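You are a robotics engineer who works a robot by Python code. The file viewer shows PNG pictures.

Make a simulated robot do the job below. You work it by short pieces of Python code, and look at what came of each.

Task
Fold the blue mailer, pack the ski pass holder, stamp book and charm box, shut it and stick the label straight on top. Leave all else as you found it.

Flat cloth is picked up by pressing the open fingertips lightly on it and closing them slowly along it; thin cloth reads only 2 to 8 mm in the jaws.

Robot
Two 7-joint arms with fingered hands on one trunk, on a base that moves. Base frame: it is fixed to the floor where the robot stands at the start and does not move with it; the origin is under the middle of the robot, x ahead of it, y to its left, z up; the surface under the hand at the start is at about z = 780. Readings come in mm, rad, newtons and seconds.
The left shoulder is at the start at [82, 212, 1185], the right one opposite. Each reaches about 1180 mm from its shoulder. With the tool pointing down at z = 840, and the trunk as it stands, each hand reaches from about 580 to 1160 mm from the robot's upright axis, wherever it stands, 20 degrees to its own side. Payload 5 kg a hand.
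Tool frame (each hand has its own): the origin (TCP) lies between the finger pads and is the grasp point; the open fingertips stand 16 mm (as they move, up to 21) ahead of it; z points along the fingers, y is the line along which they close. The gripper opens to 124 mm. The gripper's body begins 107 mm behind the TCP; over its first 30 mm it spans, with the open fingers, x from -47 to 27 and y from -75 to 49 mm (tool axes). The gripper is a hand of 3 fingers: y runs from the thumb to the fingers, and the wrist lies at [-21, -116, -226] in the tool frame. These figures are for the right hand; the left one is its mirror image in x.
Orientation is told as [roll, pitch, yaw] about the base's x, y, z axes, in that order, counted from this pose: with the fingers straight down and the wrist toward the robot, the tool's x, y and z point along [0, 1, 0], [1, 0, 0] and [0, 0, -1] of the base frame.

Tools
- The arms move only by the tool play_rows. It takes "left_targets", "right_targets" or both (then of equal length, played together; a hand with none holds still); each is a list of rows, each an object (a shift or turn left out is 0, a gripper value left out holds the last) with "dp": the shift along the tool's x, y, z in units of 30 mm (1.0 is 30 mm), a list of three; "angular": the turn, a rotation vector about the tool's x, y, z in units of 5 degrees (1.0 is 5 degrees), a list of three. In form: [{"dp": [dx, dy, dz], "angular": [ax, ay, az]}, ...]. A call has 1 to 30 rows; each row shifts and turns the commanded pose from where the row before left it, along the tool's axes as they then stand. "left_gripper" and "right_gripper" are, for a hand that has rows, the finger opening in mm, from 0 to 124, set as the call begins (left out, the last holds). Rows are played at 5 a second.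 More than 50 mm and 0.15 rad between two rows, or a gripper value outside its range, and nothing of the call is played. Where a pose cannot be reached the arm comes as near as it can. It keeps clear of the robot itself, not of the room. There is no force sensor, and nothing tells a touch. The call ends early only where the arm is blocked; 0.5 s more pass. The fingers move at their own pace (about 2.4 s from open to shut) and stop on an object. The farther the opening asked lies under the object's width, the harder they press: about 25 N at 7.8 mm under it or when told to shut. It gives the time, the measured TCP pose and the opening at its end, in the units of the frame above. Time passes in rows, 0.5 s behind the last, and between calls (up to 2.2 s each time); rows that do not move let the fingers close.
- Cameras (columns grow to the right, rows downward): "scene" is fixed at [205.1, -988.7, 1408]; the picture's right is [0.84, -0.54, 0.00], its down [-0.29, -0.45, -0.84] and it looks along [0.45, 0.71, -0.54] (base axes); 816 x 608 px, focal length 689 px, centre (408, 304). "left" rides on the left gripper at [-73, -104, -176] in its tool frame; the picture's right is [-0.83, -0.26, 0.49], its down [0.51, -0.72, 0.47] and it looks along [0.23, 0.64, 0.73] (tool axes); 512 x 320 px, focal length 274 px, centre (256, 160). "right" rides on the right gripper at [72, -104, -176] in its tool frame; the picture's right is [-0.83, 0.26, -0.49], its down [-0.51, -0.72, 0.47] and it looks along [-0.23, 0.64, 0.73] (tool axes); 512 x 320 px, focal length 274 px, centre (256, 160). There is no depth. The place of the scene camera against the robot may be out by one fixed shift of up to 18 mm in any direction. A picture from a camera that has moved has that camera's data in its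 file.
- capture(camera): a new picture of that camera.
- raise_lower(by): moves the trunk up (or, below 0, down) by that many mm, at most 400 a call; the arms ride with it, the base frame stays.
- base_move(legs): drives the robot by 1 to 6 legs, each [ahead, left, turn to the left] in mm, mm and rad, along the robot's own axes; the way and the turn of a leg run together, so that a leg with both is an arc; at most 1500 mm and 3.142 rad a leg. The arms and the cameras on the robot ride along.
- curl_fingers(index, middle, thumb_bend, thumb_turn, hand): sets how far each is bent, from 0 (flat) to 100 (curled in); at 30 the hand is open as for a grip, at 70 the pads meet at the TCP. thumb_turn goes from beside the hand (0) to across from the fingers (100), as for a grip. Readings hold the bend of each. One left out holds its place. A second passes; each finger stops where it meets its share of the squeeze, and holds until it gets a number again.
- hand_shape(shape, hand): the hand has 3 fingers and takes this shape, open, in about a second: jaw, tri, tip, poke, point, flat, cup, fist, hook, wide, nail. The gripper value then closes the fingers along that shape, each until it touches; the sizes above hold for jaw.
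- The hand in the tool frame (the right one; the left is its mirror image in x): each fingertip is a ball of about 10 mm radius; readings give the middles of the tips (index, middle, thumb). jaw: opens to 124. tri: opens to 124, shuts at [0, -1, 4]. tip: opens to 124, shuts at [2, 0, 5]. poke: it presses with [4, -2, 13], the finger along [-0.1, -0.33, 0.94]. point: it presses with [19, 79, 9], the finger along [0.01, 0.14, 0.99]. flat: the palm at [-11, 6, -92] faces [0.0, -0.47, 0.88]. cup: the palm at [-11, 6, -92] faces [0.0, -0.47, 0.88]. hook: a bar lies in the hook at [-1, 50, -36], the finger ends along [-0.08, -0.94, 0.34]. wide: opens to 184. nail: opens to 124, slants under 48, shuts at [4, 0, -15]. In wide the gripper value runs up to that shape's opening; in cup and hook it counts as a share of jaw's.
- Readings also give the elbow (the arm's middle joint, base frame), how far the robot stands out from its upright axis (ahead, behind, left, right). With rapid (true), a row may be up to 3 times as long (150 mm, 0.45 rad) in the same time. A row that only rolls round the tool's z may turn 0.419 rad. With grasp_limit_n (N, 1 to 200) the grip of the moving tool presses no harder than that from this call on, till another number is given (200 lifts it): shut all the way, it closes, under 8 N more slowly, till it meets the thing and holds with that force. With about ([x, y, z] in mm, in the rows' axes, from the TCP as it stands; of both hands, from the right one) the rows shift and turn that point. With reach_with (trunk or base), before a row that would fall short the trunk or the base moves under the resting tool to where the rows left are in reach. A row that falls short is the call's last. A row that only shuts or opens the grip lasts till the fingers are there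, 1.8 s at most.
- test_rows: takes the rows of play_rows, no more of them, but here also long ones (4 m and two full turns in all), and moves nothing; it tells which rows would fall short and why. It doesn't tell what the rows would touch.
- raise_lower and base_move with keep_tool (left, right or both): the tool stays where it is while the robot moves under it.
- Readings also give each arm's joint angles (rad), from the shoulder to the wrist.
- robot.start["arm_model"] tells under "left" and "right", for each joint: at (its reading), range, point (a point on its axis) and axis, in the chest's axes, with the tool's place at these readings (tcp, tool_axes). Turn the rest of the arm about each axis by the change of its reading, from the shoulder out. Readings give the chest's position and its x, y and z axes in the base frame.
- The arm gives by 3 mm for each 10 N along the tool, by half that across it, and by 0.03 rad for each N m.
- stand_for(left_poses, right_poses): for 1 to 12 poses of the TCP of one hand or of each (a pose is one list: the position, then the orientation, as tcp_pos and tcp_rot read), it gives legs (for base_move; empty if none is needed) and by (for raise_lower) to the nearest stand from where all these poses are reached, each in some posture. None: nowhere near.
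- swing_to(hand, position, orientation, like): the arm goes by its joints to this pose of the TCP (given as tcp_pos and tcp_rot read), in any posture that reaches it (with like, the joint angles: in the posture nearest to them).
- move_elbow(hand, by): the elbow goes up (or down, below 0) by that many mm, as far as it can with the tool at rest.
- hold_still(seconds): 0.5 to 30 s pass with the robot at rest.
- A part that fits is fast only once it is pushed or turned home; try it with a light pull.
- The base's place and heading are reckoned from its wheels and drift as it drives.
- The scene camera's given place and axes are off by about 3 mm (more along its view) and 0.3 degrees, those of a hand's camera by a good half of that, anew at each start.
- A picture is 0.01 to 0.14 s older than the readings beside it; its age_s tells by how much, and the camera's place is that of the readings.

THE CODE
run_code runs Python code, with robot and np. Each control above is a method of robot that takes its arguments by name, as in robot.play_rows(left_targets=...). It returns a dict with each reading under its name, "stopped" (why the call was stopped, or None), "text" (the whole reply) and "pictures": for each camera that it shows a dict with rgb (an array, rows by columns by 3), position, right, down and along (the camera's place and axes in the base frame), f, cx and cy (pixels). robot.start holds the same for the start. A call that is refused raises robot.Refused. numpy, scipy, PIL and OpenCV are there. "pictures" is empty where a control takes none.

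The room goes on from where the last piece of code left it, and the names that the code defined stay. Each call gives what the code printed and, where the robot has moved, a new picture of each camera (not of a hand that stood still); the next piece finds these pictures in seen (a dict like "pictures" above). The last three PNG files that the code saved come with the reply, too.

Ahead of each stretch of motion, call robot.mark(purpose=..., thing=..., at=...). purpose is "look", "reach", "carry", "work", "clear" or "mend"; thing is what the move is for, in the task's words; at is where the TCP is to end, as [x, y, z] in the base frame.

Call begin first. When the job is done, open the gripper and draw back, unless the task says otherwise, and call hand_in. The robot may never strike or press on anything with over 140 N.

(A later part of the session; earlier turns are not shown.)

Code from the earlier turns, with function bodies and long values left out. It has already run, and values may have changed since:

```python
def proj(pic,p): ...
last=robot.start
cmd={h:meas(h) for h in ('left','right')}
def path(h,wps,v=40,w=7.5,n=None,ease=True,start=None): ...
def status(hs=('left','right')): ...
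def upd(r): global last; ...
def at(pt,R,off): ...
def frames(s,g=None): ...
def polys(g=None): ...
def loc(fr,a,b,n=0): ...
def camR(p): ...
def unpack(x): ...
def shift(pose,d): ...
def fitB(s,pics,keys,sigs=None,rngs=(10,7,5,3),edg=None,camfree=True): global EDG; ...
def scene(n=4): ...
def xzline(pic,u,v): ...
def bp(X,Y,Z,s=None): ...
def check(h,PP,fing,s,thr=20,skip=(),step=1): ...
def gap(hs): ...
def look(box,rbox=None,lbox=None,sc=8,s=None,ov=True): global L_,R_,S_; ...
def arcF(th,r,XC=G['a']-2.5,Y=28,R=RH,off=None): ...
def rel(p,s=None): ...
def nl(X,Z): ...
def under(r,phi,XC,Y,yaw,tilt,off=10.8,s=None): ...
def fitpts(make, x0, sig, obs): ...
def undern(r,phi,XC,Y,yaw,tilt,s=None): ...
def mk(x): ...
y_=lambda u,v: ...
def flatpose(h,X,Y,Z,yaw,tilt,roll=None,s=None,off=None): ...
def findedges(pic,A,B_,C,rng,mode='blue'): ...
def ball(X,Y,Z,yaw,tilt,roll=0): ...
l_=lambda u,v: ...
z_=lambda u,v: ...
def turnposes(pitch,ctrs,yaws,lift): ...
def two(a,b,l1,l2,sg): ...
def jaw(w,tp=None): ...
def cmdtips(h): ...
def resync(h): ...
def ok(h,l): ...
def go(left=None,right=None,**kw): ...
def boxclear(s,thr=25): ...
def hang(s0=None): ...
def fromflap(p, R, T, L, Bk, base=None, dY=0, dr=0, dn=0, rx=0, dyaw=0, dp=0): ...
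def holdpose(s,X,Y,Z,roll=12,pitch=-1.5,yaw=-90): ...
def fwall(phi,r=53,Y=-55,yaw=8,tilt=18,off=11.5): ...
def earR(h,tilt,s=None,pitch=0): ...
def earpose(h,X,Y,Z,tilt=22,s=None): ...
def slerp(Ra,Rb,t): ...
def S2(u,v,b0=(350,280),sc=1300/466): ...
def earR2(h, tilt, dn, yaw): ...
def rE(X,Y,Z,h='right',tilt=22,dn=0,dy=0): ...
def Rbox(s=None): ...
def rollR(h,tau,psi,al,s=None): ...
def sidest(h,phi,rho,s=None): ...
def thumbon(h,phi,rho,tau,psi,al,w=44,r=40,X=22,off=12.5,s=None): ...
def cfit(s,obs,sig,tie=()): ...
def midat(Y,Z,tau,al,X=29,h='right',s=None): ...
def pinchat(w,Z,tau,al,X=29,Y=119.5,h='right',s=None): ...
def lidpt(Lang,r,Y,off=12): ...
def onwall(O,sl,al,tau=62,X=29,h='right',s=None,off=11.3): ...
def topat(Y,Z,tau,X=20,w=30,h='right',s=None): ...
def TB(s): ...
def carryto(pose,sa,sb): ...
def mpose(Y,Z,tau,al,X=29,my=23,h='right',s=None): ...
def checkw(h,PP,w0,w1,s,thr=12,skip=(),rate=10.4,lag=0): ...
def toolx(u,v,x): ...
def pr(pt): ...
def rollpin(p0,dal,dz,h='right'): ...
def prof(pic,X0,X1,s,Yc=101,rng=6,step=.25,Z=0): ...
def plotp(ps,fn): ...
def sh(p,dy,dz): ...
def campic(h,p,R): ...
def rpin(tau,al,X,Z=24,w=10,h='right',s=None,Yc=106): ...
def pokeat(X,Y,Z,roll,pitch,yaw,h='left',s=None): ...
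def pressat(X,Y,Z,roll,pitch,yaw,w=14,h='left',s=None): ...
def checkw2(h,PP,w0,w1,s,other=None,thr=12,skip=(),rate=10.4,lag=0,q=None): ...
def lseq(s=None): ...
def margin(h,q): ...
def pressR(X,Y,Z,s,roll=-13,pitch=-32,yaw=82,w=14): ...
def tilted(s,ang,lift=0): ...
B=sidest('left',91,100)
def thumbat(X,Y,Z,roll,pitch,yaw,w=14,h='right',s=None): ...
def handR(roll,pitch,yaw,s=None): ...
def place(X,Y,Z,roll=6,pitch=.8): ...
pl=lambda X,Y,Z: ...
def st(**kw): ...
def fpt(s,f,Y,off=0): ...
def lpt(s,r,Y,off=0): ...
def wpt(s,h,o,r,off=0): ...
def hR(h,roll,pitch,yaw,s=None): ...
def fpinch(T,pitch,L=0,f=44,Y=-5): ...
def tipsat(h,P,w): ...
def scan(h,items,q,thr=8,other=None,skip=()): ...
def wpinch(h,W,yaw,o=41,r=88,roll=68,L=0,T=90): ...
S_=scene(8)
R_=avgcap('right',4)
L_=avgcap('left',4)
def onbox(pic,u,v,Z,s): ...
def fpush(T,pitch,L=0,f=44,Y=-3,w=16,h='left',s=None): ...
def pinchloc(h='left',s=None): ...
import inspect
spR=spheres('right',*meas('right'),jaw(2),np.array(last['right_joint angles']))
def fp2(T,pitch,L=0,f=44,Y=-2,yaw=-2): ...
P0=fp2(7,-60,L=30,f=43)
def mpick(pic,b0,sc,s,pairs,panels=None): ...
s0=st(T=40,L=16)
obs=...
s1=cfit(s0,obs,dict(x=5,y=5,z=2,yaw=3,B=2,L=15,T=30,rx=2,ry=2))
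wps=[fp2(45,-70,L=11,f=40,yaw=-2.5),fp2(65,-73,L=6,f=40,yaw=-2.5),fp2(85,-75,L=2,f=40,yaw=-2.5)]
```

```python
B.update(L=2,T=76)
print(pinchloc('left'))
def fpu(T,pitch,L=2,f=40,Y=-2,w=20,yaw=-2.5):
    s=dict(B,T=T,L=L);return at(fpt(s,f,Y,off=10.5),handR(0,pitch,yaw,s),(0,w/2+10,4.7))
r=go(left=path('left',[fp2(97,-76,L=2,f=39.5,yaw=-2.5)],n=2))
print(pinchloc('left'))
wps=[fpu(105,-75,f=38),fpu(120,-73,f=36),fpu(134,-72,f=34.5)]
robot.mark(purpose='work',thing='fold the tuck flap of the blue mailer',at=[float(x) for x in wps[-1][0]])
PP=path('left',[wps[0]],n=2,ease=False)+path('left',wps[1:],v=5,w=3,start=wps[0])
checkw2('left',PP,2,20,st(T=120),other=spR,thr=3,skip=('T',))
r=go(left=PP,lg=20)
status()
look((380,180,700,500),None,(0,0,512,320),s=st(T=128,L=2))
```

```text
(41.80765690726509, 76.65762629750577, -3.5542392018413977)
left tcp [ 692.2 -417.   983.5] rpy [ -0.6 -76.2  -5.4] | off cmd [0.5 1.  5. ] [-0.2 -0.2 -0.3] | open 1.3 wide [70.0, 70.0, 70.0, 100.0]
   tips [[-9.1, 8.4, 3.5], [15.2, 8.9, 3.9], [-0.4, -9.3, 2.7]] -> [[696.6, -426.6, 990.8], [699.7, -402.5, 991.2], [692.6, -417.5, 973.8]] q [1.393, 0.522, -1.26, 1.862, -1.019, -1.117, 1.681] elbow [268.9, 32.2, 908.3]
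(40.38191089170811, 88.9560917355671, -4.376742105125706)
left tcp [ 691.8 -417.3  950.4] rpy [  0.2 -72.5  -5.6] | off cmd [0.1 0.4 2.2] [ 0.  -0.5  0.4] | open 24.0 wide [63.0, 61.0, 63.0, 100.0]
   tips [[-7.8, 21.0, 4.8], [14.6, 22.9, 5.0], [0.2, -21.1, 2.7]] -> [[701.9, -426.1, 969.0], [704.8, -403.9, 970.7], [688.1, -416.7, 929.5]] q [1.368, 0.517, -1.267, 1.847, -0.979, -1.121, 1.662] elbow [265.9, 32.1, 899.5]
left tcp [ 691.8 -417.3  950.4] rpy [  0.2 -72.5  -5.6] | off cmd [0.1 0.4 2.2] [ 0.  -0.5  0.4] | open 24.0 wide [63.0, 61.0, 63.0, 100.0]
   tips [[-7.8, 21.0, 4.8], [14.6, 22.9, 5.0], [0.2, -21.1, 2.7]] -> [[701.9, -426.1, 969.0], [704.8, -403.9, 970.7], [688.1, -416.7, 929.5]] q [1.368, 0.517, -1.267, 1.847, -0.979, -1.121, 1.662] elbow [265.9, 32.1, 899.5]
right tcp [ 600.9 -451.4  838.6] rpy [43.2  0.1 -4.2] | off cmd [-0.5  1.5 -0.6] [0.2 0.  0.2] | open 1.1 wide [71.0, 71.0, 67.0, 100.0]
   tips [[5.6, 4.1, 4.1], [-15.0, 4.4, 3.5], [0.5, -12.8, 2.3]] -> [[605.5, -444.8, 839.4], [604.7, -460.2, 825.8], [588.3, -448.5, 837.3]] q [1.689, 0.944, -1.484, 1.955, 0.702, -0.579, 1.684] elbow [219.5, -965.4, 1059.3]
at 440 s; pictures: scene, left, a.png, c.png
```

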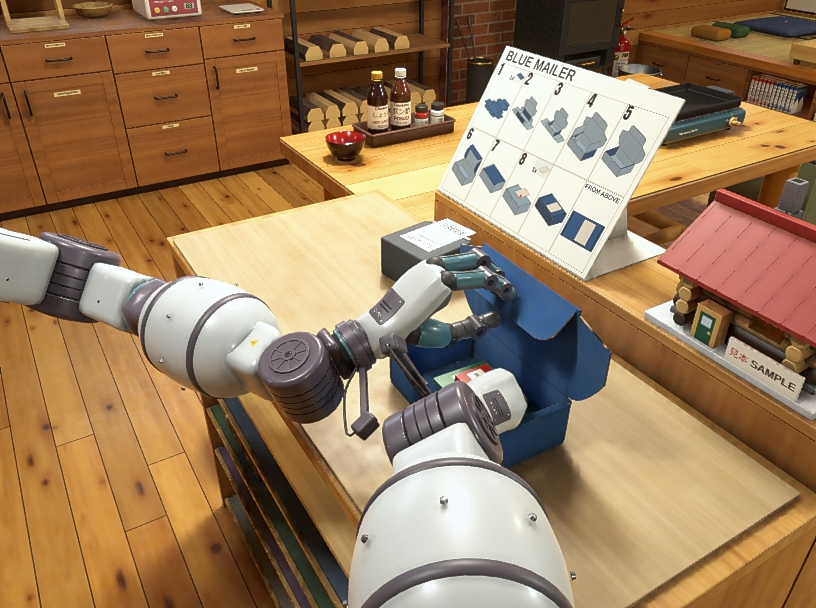

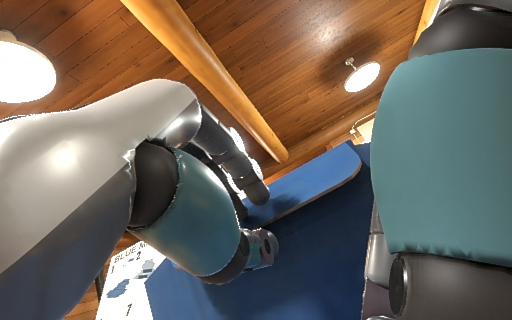

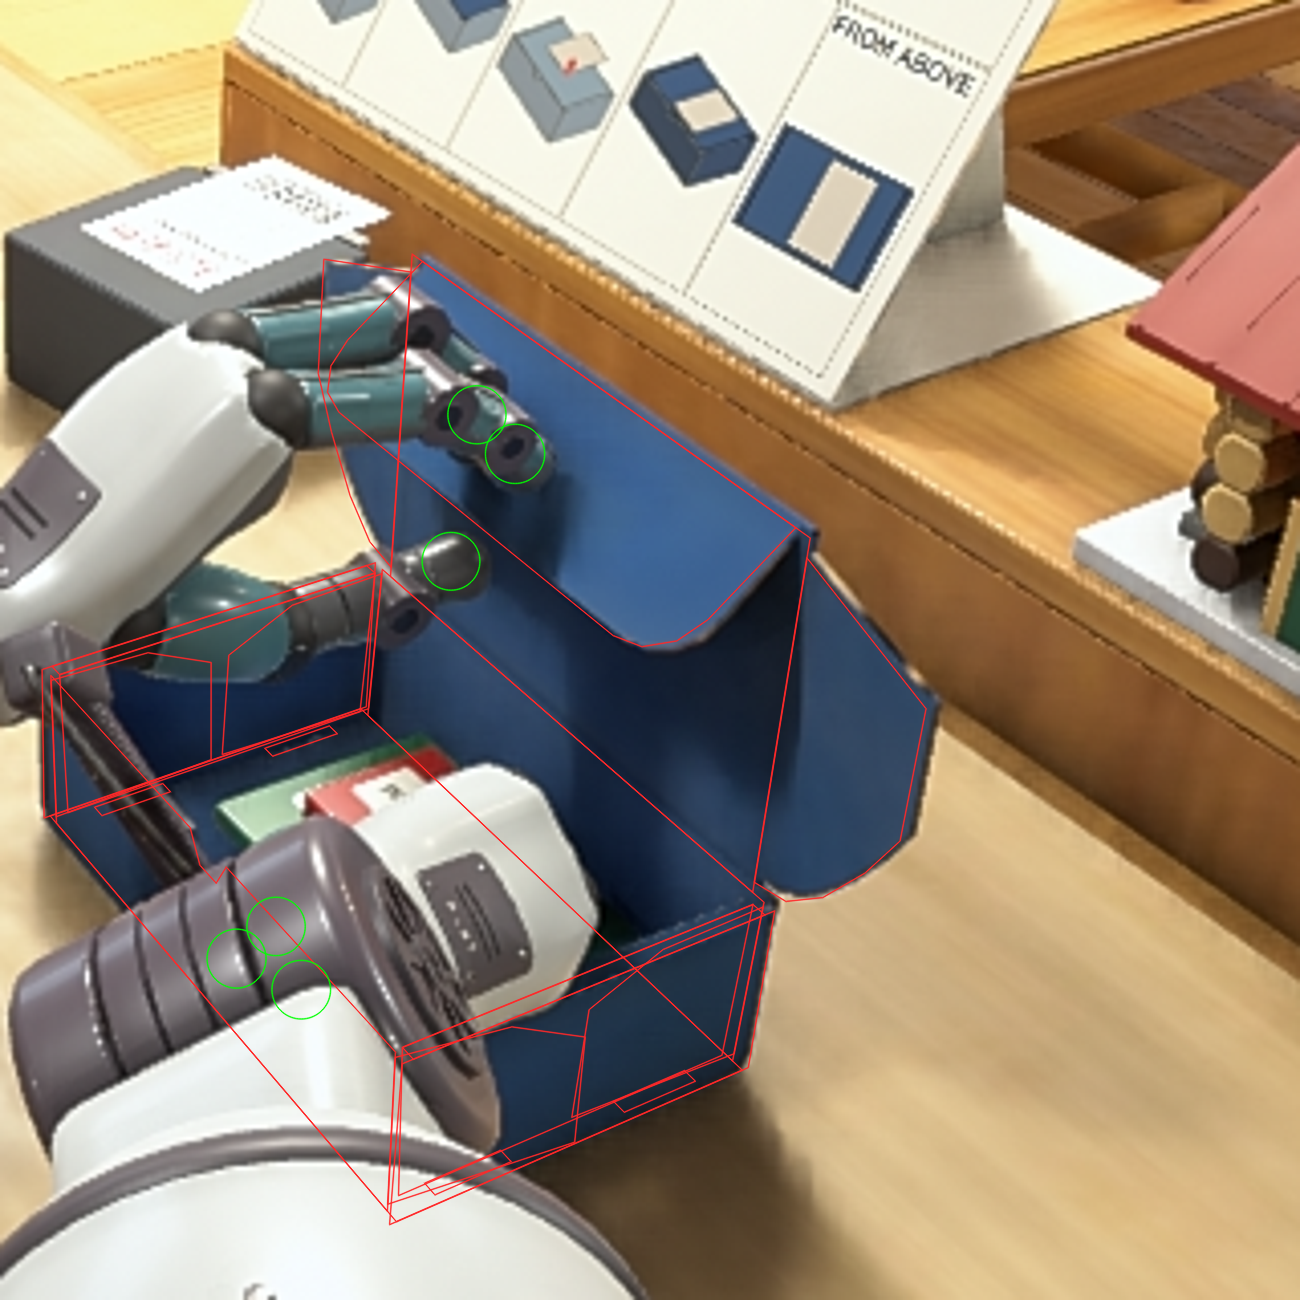

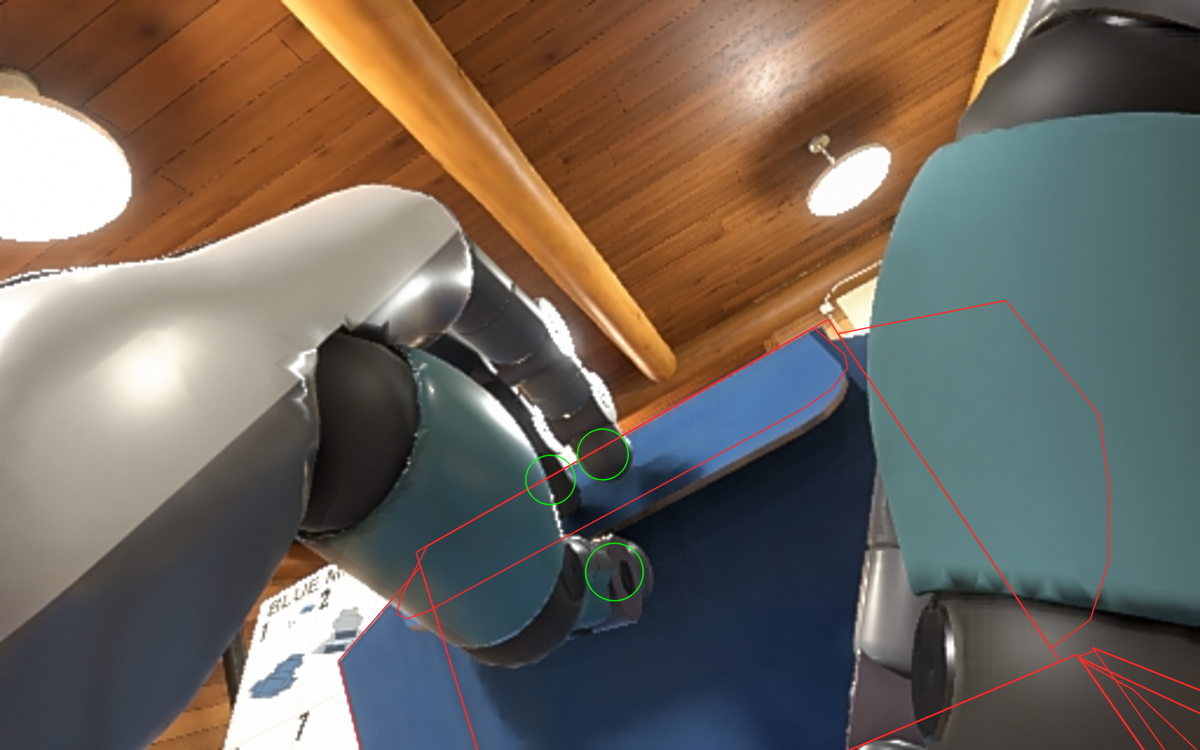

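```python
B.update(L=1,T=75)
qL=np.array(last['left_joint angles']);qR=np.array(last['right_joint angles'])
def wpi(h,W,yaw,o=40,r=86,roll=68,L=0,T=75,pitch=0): return at(wpt(st(W=W,L=L),h,o,r),hR(h,roll,pitch,yaw),(0,0,4))
def wpu(h,W,yaw,o=40,r=86,roll=68,L=0,w=20,pitch=0): return at(wpt(st(W=W,L=L),h,o,r,off=10.5),hR(h,roll,pitch,yaw),(0,w/2+10,4.7))
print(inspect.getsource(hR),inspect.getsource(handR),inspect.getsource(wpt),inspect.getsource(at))
sps={}
for h,q in (('left',qL),('right',qR)):
    print(h)
    items=[(wpi(h,W,y),2,st(W=W,L=0)) for W,y in [(0,0),(20,-20),(40,-38),(60,-50),(80,-58)]]+[(wpu(h,W,y,o=o),20,st(W=W,L=0)) for W,y,o in [(90,-58,40),(105,-58,38),(120,-58,35)]]
    q,sps[h]=scan(h,items,q,thr=10)
print([gap([a,b]) for a,b in zip(sps['left'],sps['right'])])
```

```text
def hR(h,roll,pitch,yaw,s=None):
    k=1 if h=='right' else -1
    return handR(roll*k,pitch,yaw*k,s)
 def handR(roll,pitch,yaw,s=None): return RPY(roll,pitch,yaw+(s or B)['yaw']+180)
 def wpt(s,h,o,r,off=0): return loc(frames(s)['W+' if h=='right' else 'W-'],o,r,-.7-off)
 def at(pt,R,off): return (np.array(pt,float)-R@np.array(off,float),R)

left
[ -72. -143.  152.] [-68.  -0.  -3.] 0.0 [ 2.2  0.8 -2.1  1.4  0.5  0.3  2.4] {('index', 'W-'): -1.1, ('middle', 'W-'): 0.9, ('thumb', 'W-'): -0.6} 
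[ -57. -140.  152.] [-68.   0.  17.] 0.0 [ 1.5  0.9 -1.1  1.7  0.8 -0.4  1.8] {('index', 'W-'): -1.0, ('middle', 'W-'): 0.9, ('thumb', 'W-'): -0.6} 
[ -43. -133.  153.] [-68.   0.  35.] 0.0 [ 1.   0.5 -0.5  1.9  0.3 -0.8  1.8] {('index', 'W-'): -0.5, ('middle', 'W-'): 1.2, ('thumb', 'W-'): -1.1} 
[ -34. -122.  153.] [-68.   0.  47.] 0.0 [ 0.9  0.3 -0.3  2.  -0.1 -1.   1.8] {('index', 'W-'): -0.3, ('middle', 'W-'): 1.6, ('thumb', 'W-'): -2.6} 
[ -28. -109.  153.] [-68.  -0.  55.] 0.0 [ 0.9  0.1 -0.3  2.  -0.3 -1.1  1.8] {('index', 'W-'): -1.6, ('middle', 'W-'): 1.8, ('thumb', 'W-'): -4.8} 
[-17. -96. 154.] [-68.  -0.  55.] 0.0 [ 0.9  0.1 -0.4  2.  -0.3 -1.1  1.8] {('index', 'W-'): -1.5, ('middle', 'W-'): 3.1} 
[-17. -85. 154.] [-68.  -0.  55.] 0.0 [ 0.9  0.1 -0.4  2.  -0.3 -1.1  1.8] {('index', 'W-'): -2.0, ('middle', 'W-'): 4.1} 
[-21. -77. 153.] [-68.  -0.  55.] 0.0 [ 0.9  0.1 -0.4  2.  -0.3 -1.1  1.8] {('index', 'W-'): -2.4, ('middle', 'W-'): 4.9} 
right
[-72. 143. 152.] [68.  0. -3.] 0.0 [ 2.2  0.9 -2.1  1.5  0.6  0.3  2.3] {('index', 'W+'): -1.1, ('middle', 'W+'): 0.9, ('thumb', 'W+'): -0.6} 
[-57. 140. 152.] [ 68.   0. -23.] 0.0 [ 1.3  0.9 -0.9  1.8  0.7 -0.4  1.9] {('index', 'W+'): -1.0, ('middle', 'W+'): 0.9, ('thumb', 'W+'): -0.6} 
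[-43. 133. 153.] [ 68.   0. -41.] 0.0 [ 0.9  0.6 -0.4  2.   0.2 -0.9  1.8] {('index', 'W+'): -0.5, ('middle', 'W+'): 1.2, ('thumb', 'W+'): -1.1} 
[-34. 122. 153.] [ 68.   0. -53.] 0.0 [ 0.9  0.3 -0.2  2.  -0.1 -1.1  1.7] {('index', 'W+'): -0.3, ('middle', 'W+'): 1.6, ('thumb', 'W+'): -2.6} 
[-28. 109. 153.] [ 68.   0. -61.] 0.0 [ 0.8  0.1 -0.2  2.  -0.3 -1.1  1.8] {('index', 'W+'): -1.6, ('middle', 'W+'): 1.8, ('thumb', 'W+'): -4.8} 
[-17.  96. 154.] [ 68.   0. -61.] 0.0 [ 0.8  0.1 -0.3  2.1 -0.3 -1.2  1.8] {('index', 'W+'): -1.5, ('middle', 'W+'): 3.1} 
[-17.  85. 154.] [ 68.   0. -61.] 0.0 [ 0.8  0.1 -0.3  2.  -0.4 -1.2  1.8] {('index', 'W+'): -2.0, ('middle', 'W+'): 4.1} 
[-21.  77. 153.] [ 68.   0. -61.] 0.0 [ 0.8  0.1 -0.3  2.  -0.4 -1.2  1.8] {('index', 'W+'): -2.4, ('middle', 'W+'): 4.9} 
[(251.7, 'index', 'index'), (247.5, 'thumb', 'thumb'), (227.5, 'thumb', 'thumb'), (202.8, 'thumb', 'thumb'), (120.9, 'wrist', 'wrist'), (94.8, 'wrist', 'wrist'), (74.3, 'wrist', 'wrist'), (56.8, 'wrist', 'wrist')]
at 440 s; pictures: none, as the robot has not moved
```

```python
Xb=Rbox()[:,0];Yb=Rbox()[:,1];Zb=np.array([0,0,1.])
def sh(P,X=0,Y=0,Z=0,zt=0): 
    Rb=Rbox();return (P[0]+Rb@np.array([X,Y,Z],float)+P[1][:,2]*zt,P[1])
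cL=cmd['left'];cR=cmd['right']
A1=sh(cL,12,-1,18);A2=sh(cL,48,-18,30)
PLa=path('left',[A1,A2],v=16)
s75=st(T=78,L=3)
q1=checkw2('left',PLa,20,20,s75,other=spR,thr=6)
def prew(h,L=3,d=42): 
    P=wpi(h,0,-20,o=38,r=88,L=L);return sh(P,zt=-d)
PLb=path('left',[(bp(20,-125,185),hR('left',35,-35,-12)),prew('left')],v=35,w=7.5,start=A2)
PRb=path('right',[sh(cR,0,8,30),(bp(58,75,115),hR('right',50,0,-4)),(bp(0,165,150),hR('right',62,0,-16)),prew('right')],v=35,w=7.5)
print(len(PLa),len(PLb),len(PRb),rel(prew('right')[0]))
q2=checkw2('left',PLb,20,30,s75,thr=14,q=q1);print(q2)
q3=checkw2('right',PRb,2,30,s75,thr=14);print(q3)
```

```text
0 [ 688.6 -417.5  954.6] 20 0.0 {('index', 'T'): -10.2, ('middle', 'T'): -12.0} 
1 [ 681.3 -416.3  965. ] 20 0.0 {('index', 'T'): -6.6, ('middle', 'T'): -7.8} 
2 [ 670.8 -413.   971.6] 20 0.0 {('index', 'T'): -8.0, ('middle', 'T'): -8.4} 
3 [ 660.2 -407.2  975.9] 20 0.0 {('index', 'T'): -1.9, ('middle', 'T'): -3.4} 
6 14 9 [-52.4 177.1 169.7]
0 [ 644.9 -385.6  978.1] 30 0.0 {('index', 'T'): 13.2, ('middle', 'T'): 10.9} 
1 [ 645.4 -365.5  977.6] 30 0.0 {('index', 'T'): 11.8, ('middle', 'T'): 8.4} 
2 [ 646.5 -346.8  976.9] 30 0.0 {('index', 'T'): 9.8, ('middle', 'T'): 9.2} 
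3 [ 648.  -329.6  976. ] 30 0.0 {('index', 'T'): 9.2} 
4 [ 649.9 -314.2  974.9] 30 0.0 {('index', 'T'): 13.0} 
[ 1.3  0.8 -0.7  1.7  1.  -0.5  1.4]
0 [ 601.  -456.2  856. ] 12 0.0 {('index', 'F'): 11.1, ('middle', 'F'): 8.4, ('thumb', 'F'): 1.9} 
[ 1.3  1.  -0.9  1.8  0.8 -0.4  1.7]
at 440 s; pictures: none, as the robot has not moved
```

```python
upd(robot.hold_still(seconds=4))
A2=sh(cL,58,-26,28)
robot.mark(purpose='clear',thing='blue mailer tuck flap',at=[float(x) for x in A2[0]])
PLa=path('left',[A1,A2],v=16)
checkw2('left',PLa[-3:],20,20,s75,other=spR,thr=6)
r=go(left=PLa)
look((380,180,700,500),(0,0,512,320),(0,0,512,320),s=st(T=78,L=5))
```

```text
0 [ 652.7 -401.9  974.9] 20 0.0 {('index', 'T'): 5.8, ('middle', 'T'): 4.3} 
left tcp [ 634.9 -389.3  975.5] rpy [ -0.4 -71.9  -5.3] | off cmd [-0.3 -0.8 -0.7] [-0.1  0.1  0. ] | open 21.8 wide [64.0, 64.0, 63.0, 100.0]
   tips [[-9.1, 19.5, 4.6], [14.3, 18.8, 4.4], [0.2, -21.1, 2.7]] -> [[644.4, -399.3, 992.6], [646.3, -376.0, 992.0], [630.9, -388.8, 954.6]] q [1.34, 0.614, -1.26, 2.04, -0.934, -1.18, 1.583] elbow [236.7, 73.4, 904.3]
at 446 s; pictures: scene, left, a.png, b.png, c.png
```

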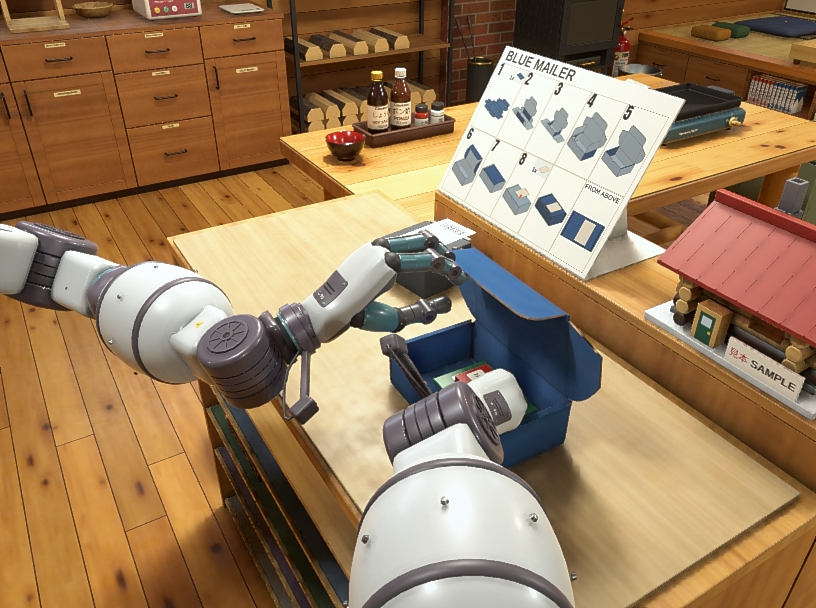

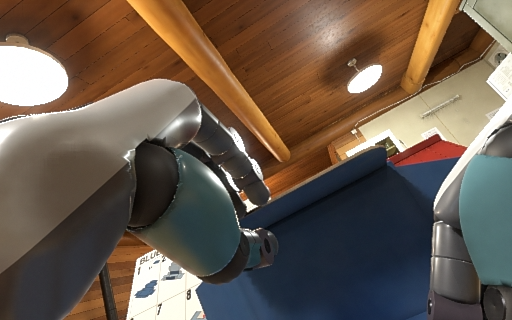

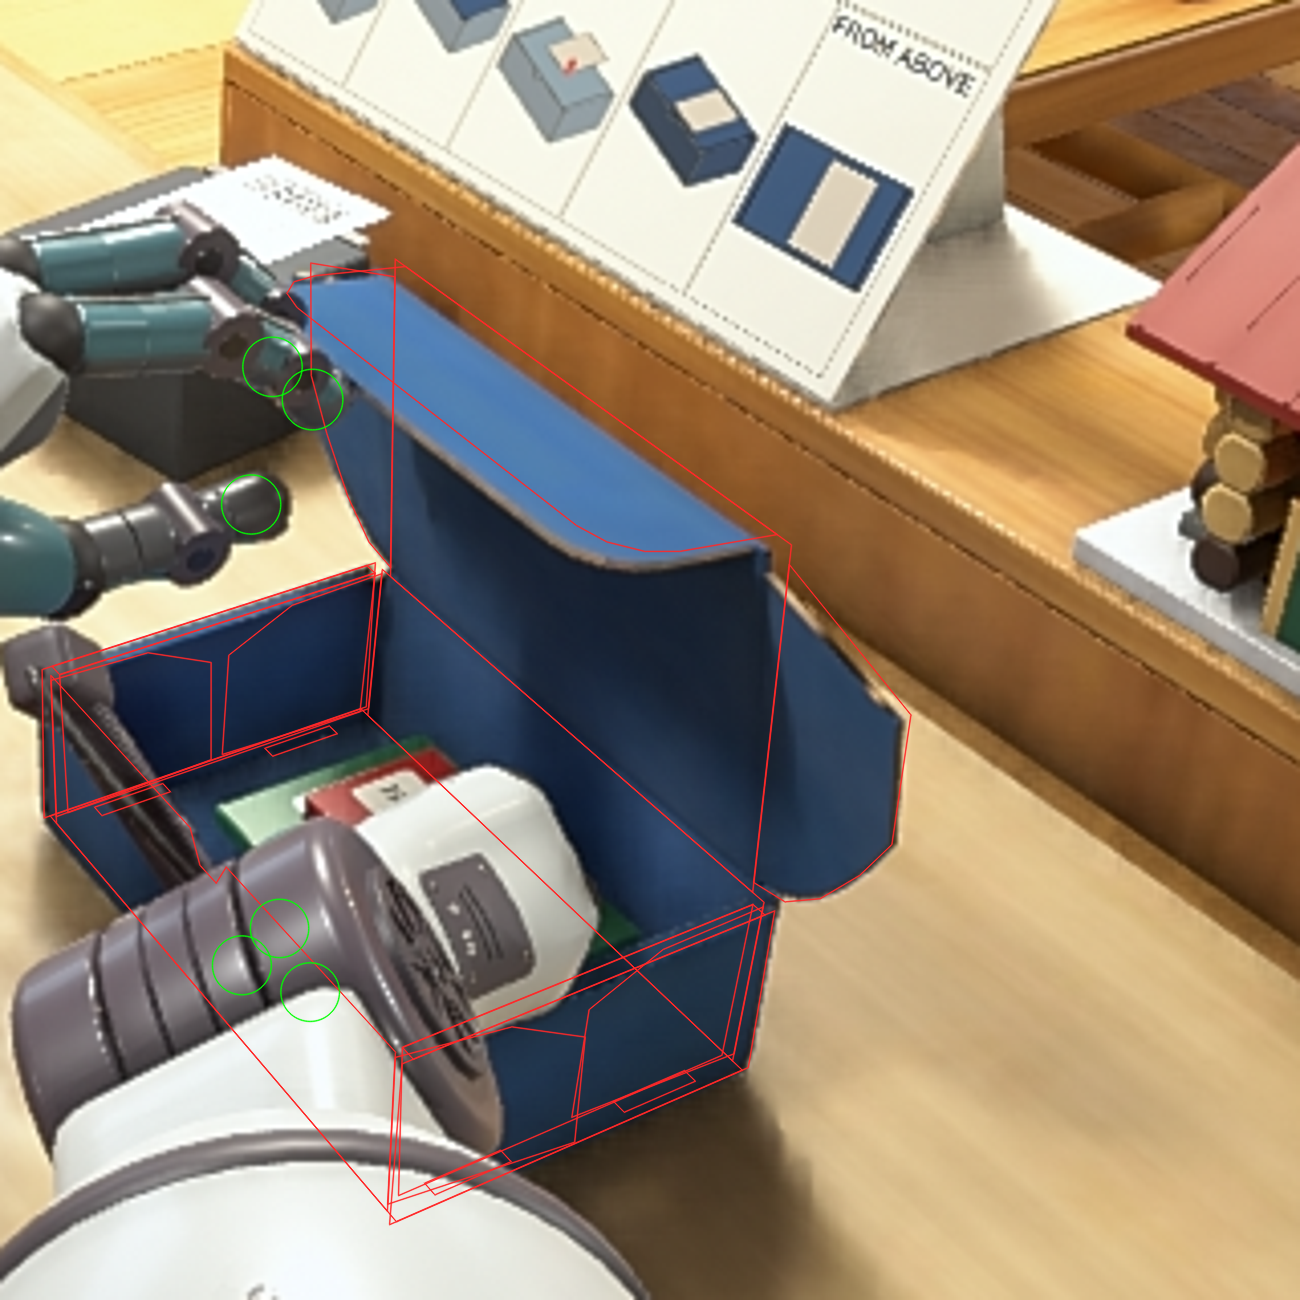

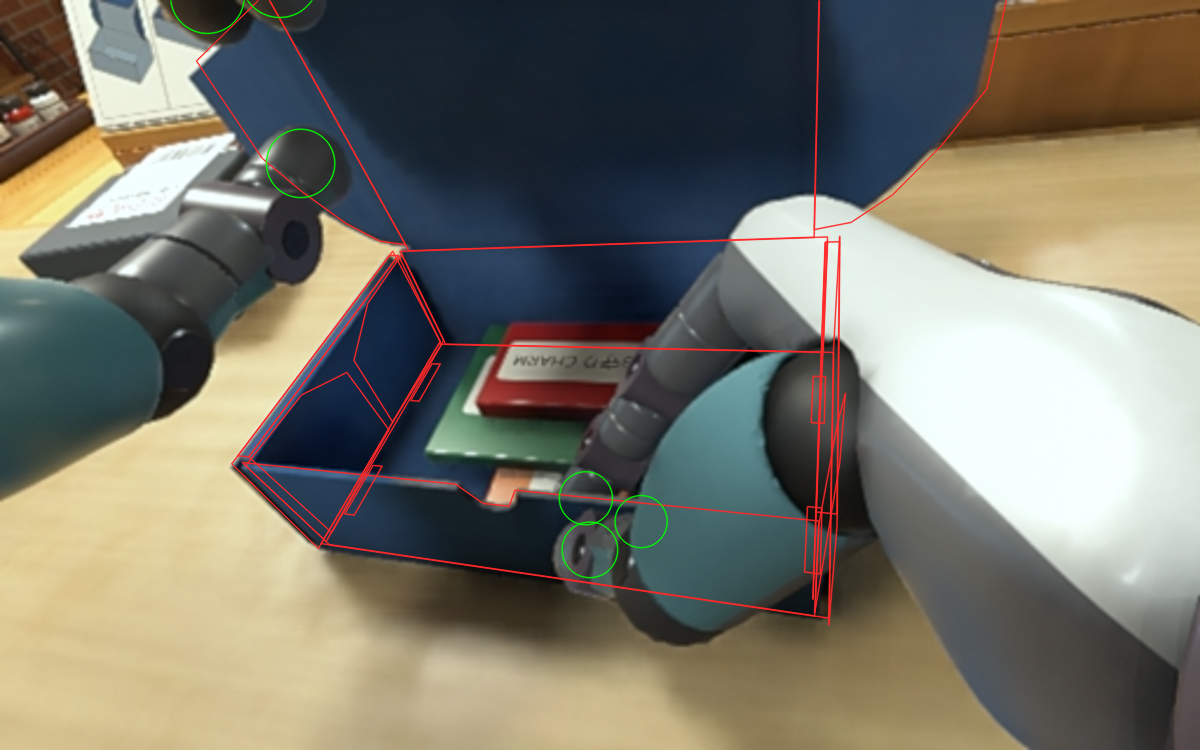

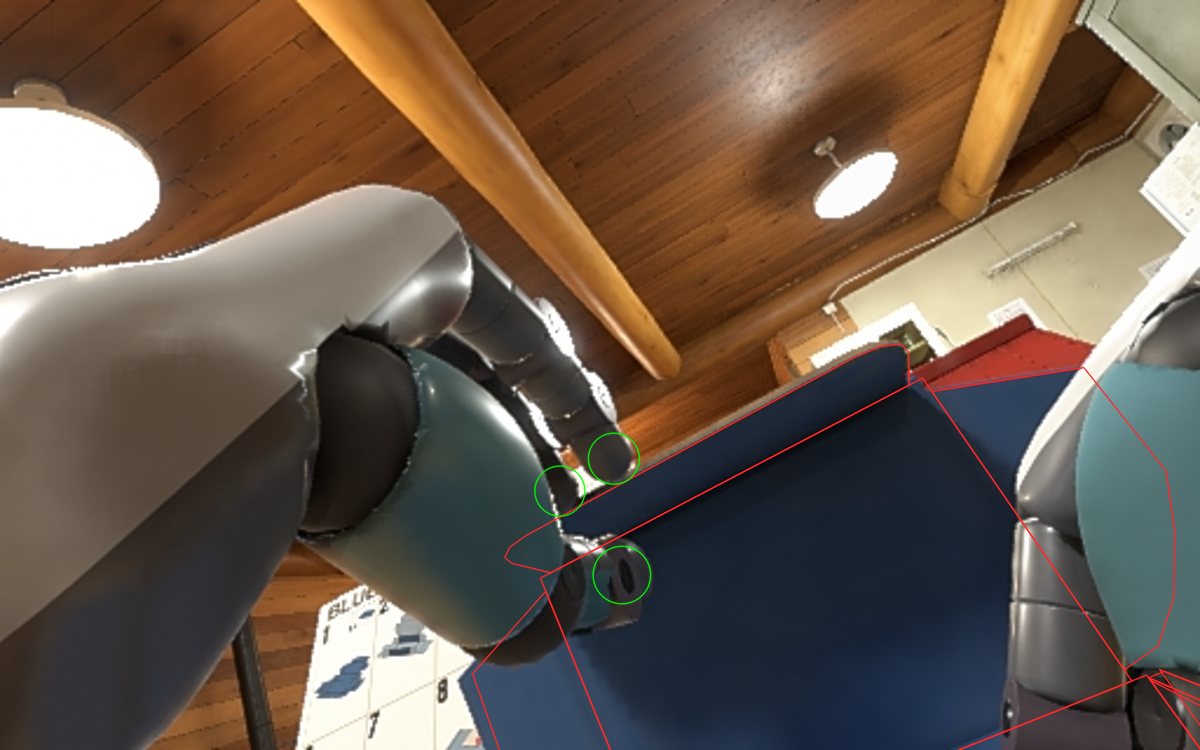

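```python
s0=st(T=78,L=5)
obs=[mpick(S_,(380,180),1300/320,s0,[(910,715,902,718,'W+'),(791,545,769,550,'L'),(395,261,380,268,'L'),(748,1068,745,1072,'base'),(45,817,45,820,'base'),(605,541,585,562,'T')]),
     mpick(L_,(0,0),1200/512,s0,[(923,379,926,383,'L'),(472,676,461,679,'W-'),(890,344,890,342,'T')]),
     mpick(R_,(0,0),1200/512,s0,[(233,465,233,465,'O-'),(319,547,318,549,'base'),(196,62,191,76,'W-'),(482,504,482,503,'F'),(509,505,509,505,'F')])]
s1=cfit(s0,obs,dict(x=3,y=3,z=1.5,yaw=2,B=1,L=15,T=30))
B.update({k:float(s1[k]) for k in ('x','y','yaw','B','L','T')})
def prew(h,d=40): return sh(wpi(h,0,-20,o=38,r=88,L=B['L'],pitch=-B['L']*0),zt=-d)
cR=cmd['right']
PLb=path('left',[(bp(32,-130,183),hR('left',35,-35,-12)),prew('left')],v=35,w=7.5)
PRb=path('right',[sh(cR,0,8,30),(bp(62,78,115),hR('right',50,0,-4)),(bp(10,170,150),hR('right',62,0,-16)),prew('right')],v=35,w=7.5,n=11)
PRb=[cR]+PRb
print(len(PLb),len(PRb))
q2=checkw2('left',PLb,20,30,B,thr=12);q3=checkw2('right',PRb,2,30,B,thr=12)
robot.mark(purpose='reach',thing='the two lid wings of the blue mailer',at=[float(x) for x in prew('right')[0]])
r=go(left=PLb,right=PRb,lg=30,rg=30)
look((380,180,700,500),(0,0,512,320),(0,0,512,320))
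```

```text
{'x': 667.8, 'y': -418.5, 'z': 787.0, 'yaw': -182.7, 'B': 87.6, 'L': 9.1, 'T': 77.7} err [1.2 1.3 1.2 0.5 1.3 0.5 2.  1.9 3.8 0.5 2.6 2.8 1.2 1.2]
14 12
0 [ 635.3 -377.1  976. ] 30 0.0 {('middle', 'T'): 9.6} 
1 [ 635.7 -357.2  975.5] 30 0.0 {('index', 'T'): 10.5, ('middle', 'T'): 7.0} 
2 [ 636.5 -338.6  974.8] 30 0.0 {('index', 'T'): 8.4, ('middle', 'T'): 10.5} 
3 [ 637.6 -321.8  973.9] 30 0.0 {('index', 'T'): 9.6} 
0 [ 601.4 -452.9  839.2] 12 0.0 {('index', 'F'): 7.9, ('middle', 'F'): 6.7, ('thumb', 'F'): 0.2, ('middle', 'R+'): 9.3, ('middle', 'I+'): 9.0} 
1 [ 601.1 -455.2  852.9] 23 0.0 {('thumb', 'F'): 7.5} 
left tcp [ 721.9 -247.2  957.2] rpy [-68.2  -0.1  17.1] | off cmd [ 1.1 -1.7  1. ] [-0.2 -0.1 -0.1] | open 30.2 wide [61.0, 61.0, 60.0, 100.0]
   tips [[-9.8, 23.1, 5.0], [14.9, 23.7, 5.1], [-0.1, -25.6, 3.6]] -> [[746.4, -248.3, 964.5], [744.3, -239.4, 941.5], [698.4, -258.0, 955.9]] q [1.585, 0.972, -1.218, 1.761, 0.764, -0.305, 1.868] elbow [197.0, 201.5, 1045.0]
right tcp [ 706.1 -593.3  956.3] rpy [ 68.    0.2 -22.5] | off cmd [2.  2.4 0.1] [0.1 0.2 0.2] | open 30.9 wide [61.0, 61.0, 60.0, 100.0]
   tips [[8.1, 24.2, 5.1], [-14.7, 25.2, 3.7], [-0.2, -25.9, 3.7]] -> [[731.4, -595.4, 961.8], [728.5, -604.8, 941.2], [683.5, -580.3, 954.8]] q [1.548, 1.08, -1.203, 1.817, 0.611, -0.305, 2.054] elbow [154.2, -1005.9, 1059.9]
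at 449 s; pictures: scene, right, left, a.png, b.png, c.png
```

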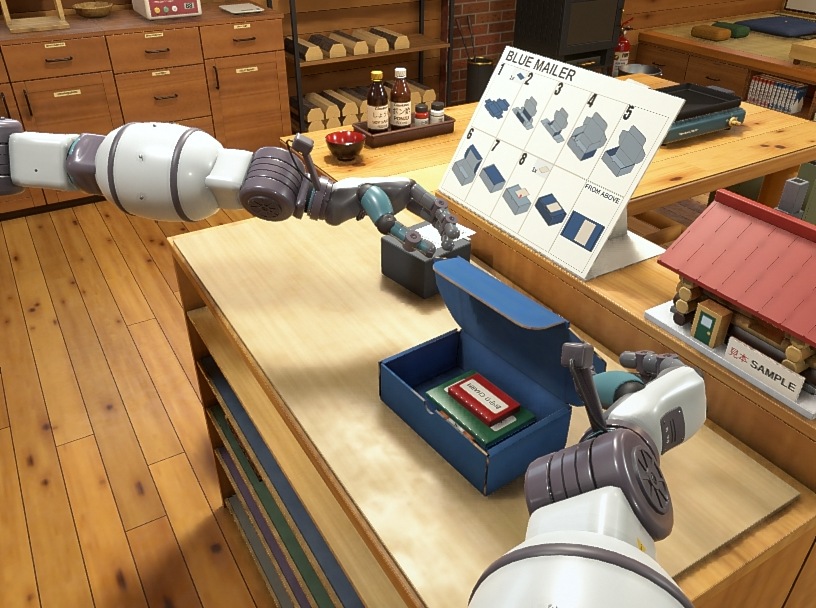

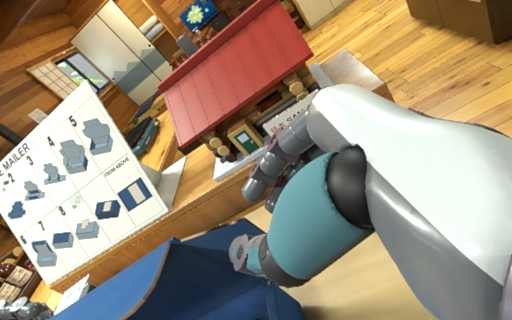

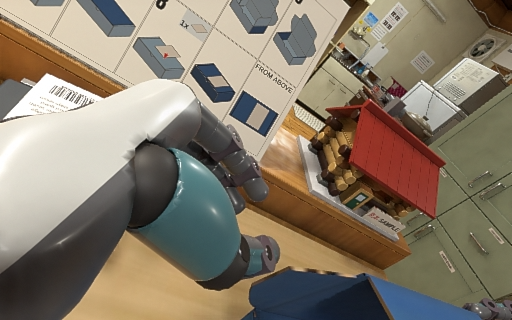

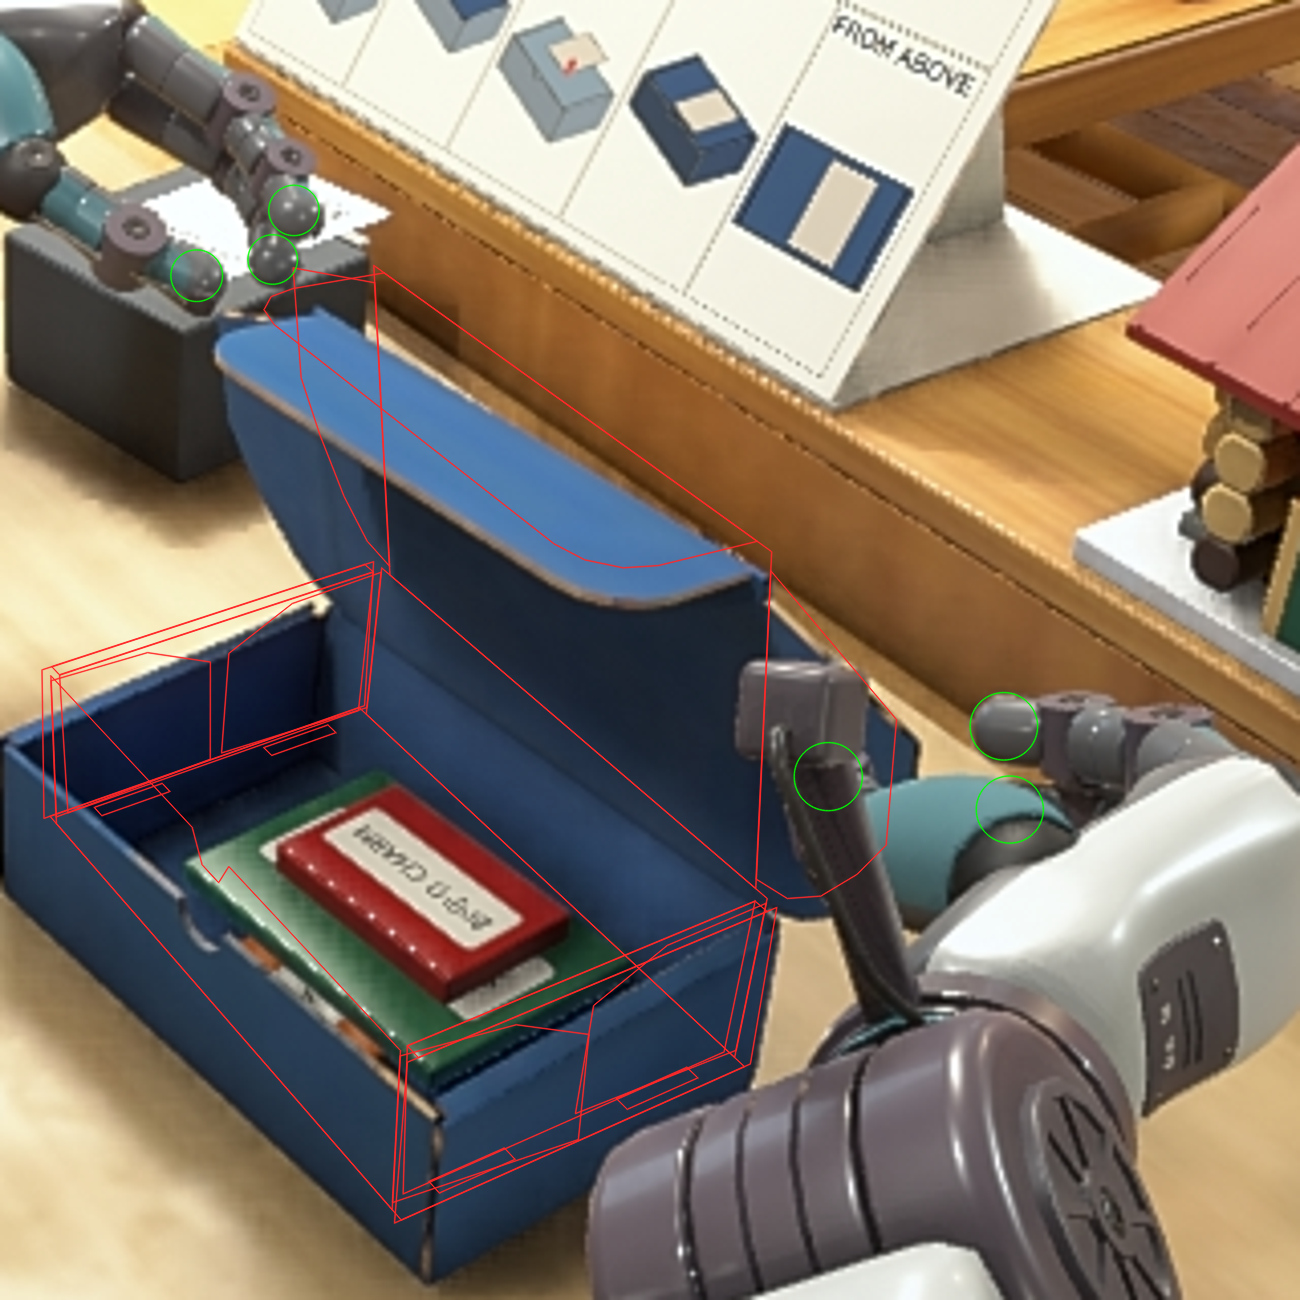

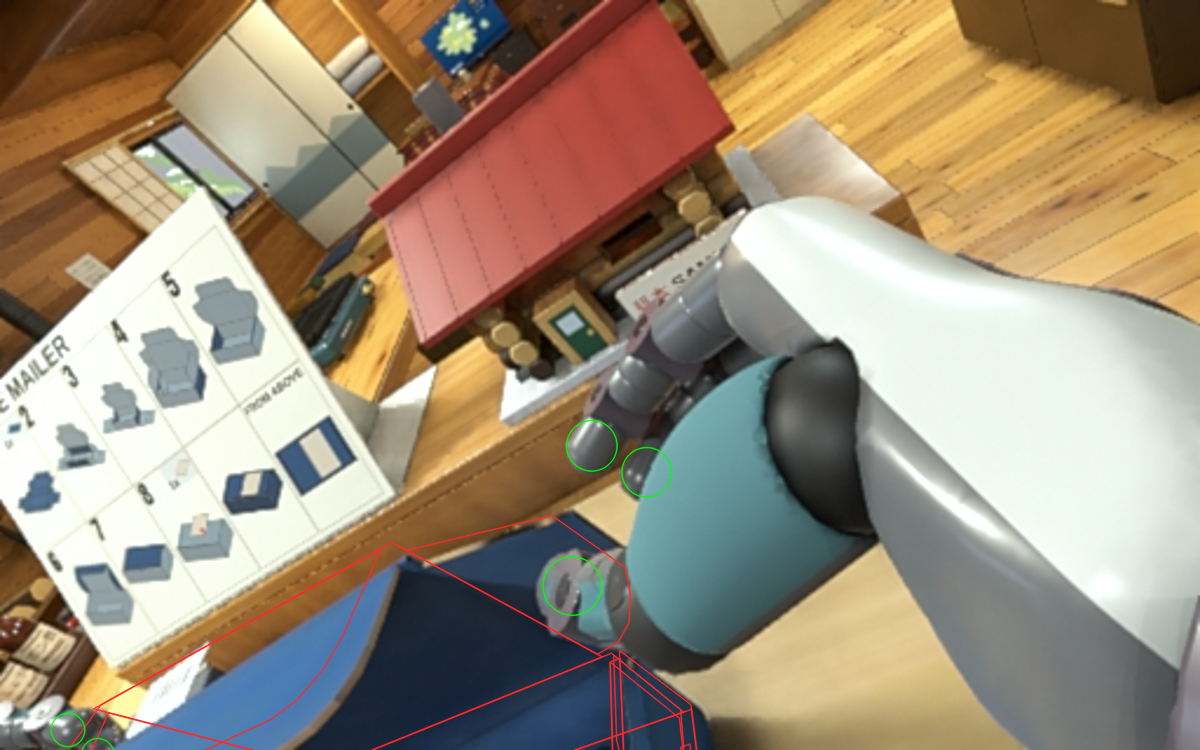

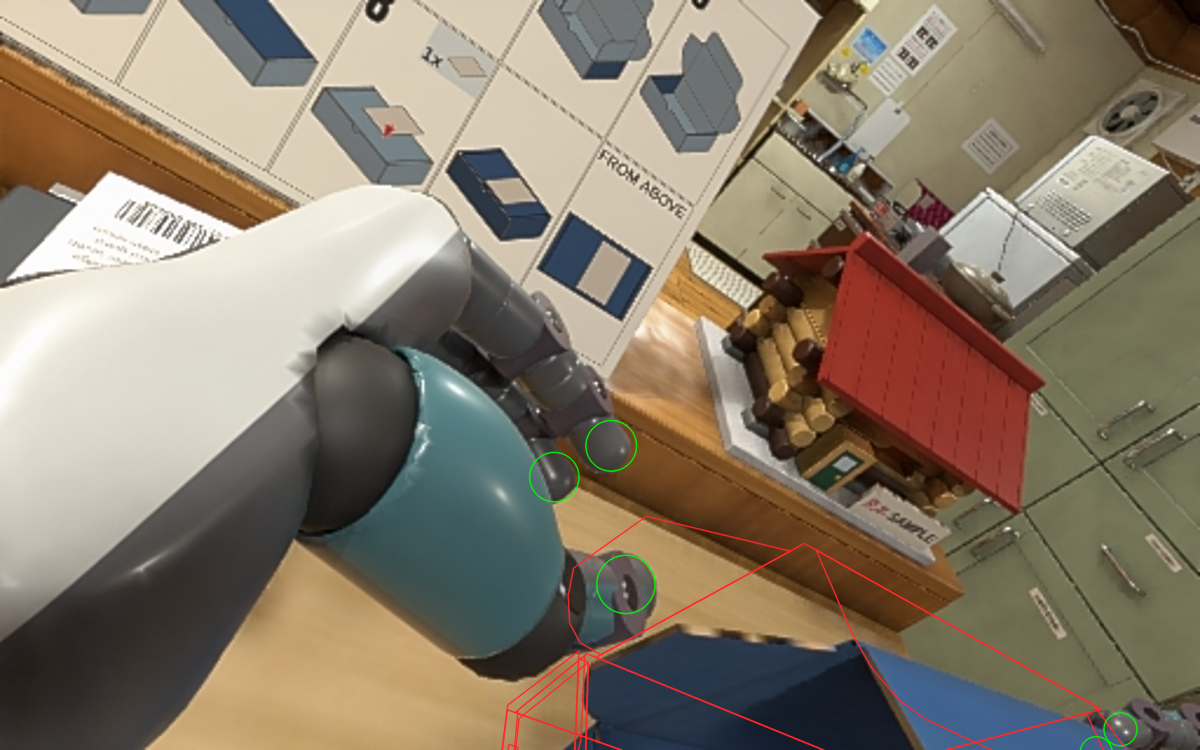

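```python
s0=dict(B)
obs=[mpick(S_,(380,180),1300/320,s0,[(395,1222,430,1283,'base'),(401,1052,440,1117,'O+'),(43,670,3,735,'O-'),(373,562,316,603,'O-'),(776,908,779,925,'O+'),(771,551,768,577,'L'),(375,266,317,308,'L'),(295,268,222,315,'W-'),(896,720,918,742,'W+')]),
     mpick(L_,(0,0),1200/512,s0,[(647,517,680,627,'W-'),(805,544,855,641,'L')]),
     mpick(R_,(0,0),1200/512,s0,[(552,517,565,513,'W+'),(392,544,403,558,'L')])]
s1=cfit(s0,obs,{'x':50,'y':50,'z':1.5,'yaw':20,'B':1,'L':5,'W+':2,'W-':2})
B.update({k:float(s1[k]) for k in ('x','y','yaw','B','L','z')})
look((360,200,680,520),(0,100,400,320),(112,100,512,320))
Lboard=L_
```

```text
far (401, 1052, 440, 1117, 'O+') ('O+', 64.5, 68) [ 407. 1062.]
{'x': 648.8, 'y': -434.1, 'z': 788.2, 'yaw': -176.3, 'B': 87.7, 'L': 10.9, 'W+': -1.1, 'W-': 0.3} err [0.7 1.2 1.7 1.6 1.4 1.1 2.4 2.4 1.6 0.4 0.6 3.3 1.4]
at 449 s; pictures: a.png, b.png, c.png
```

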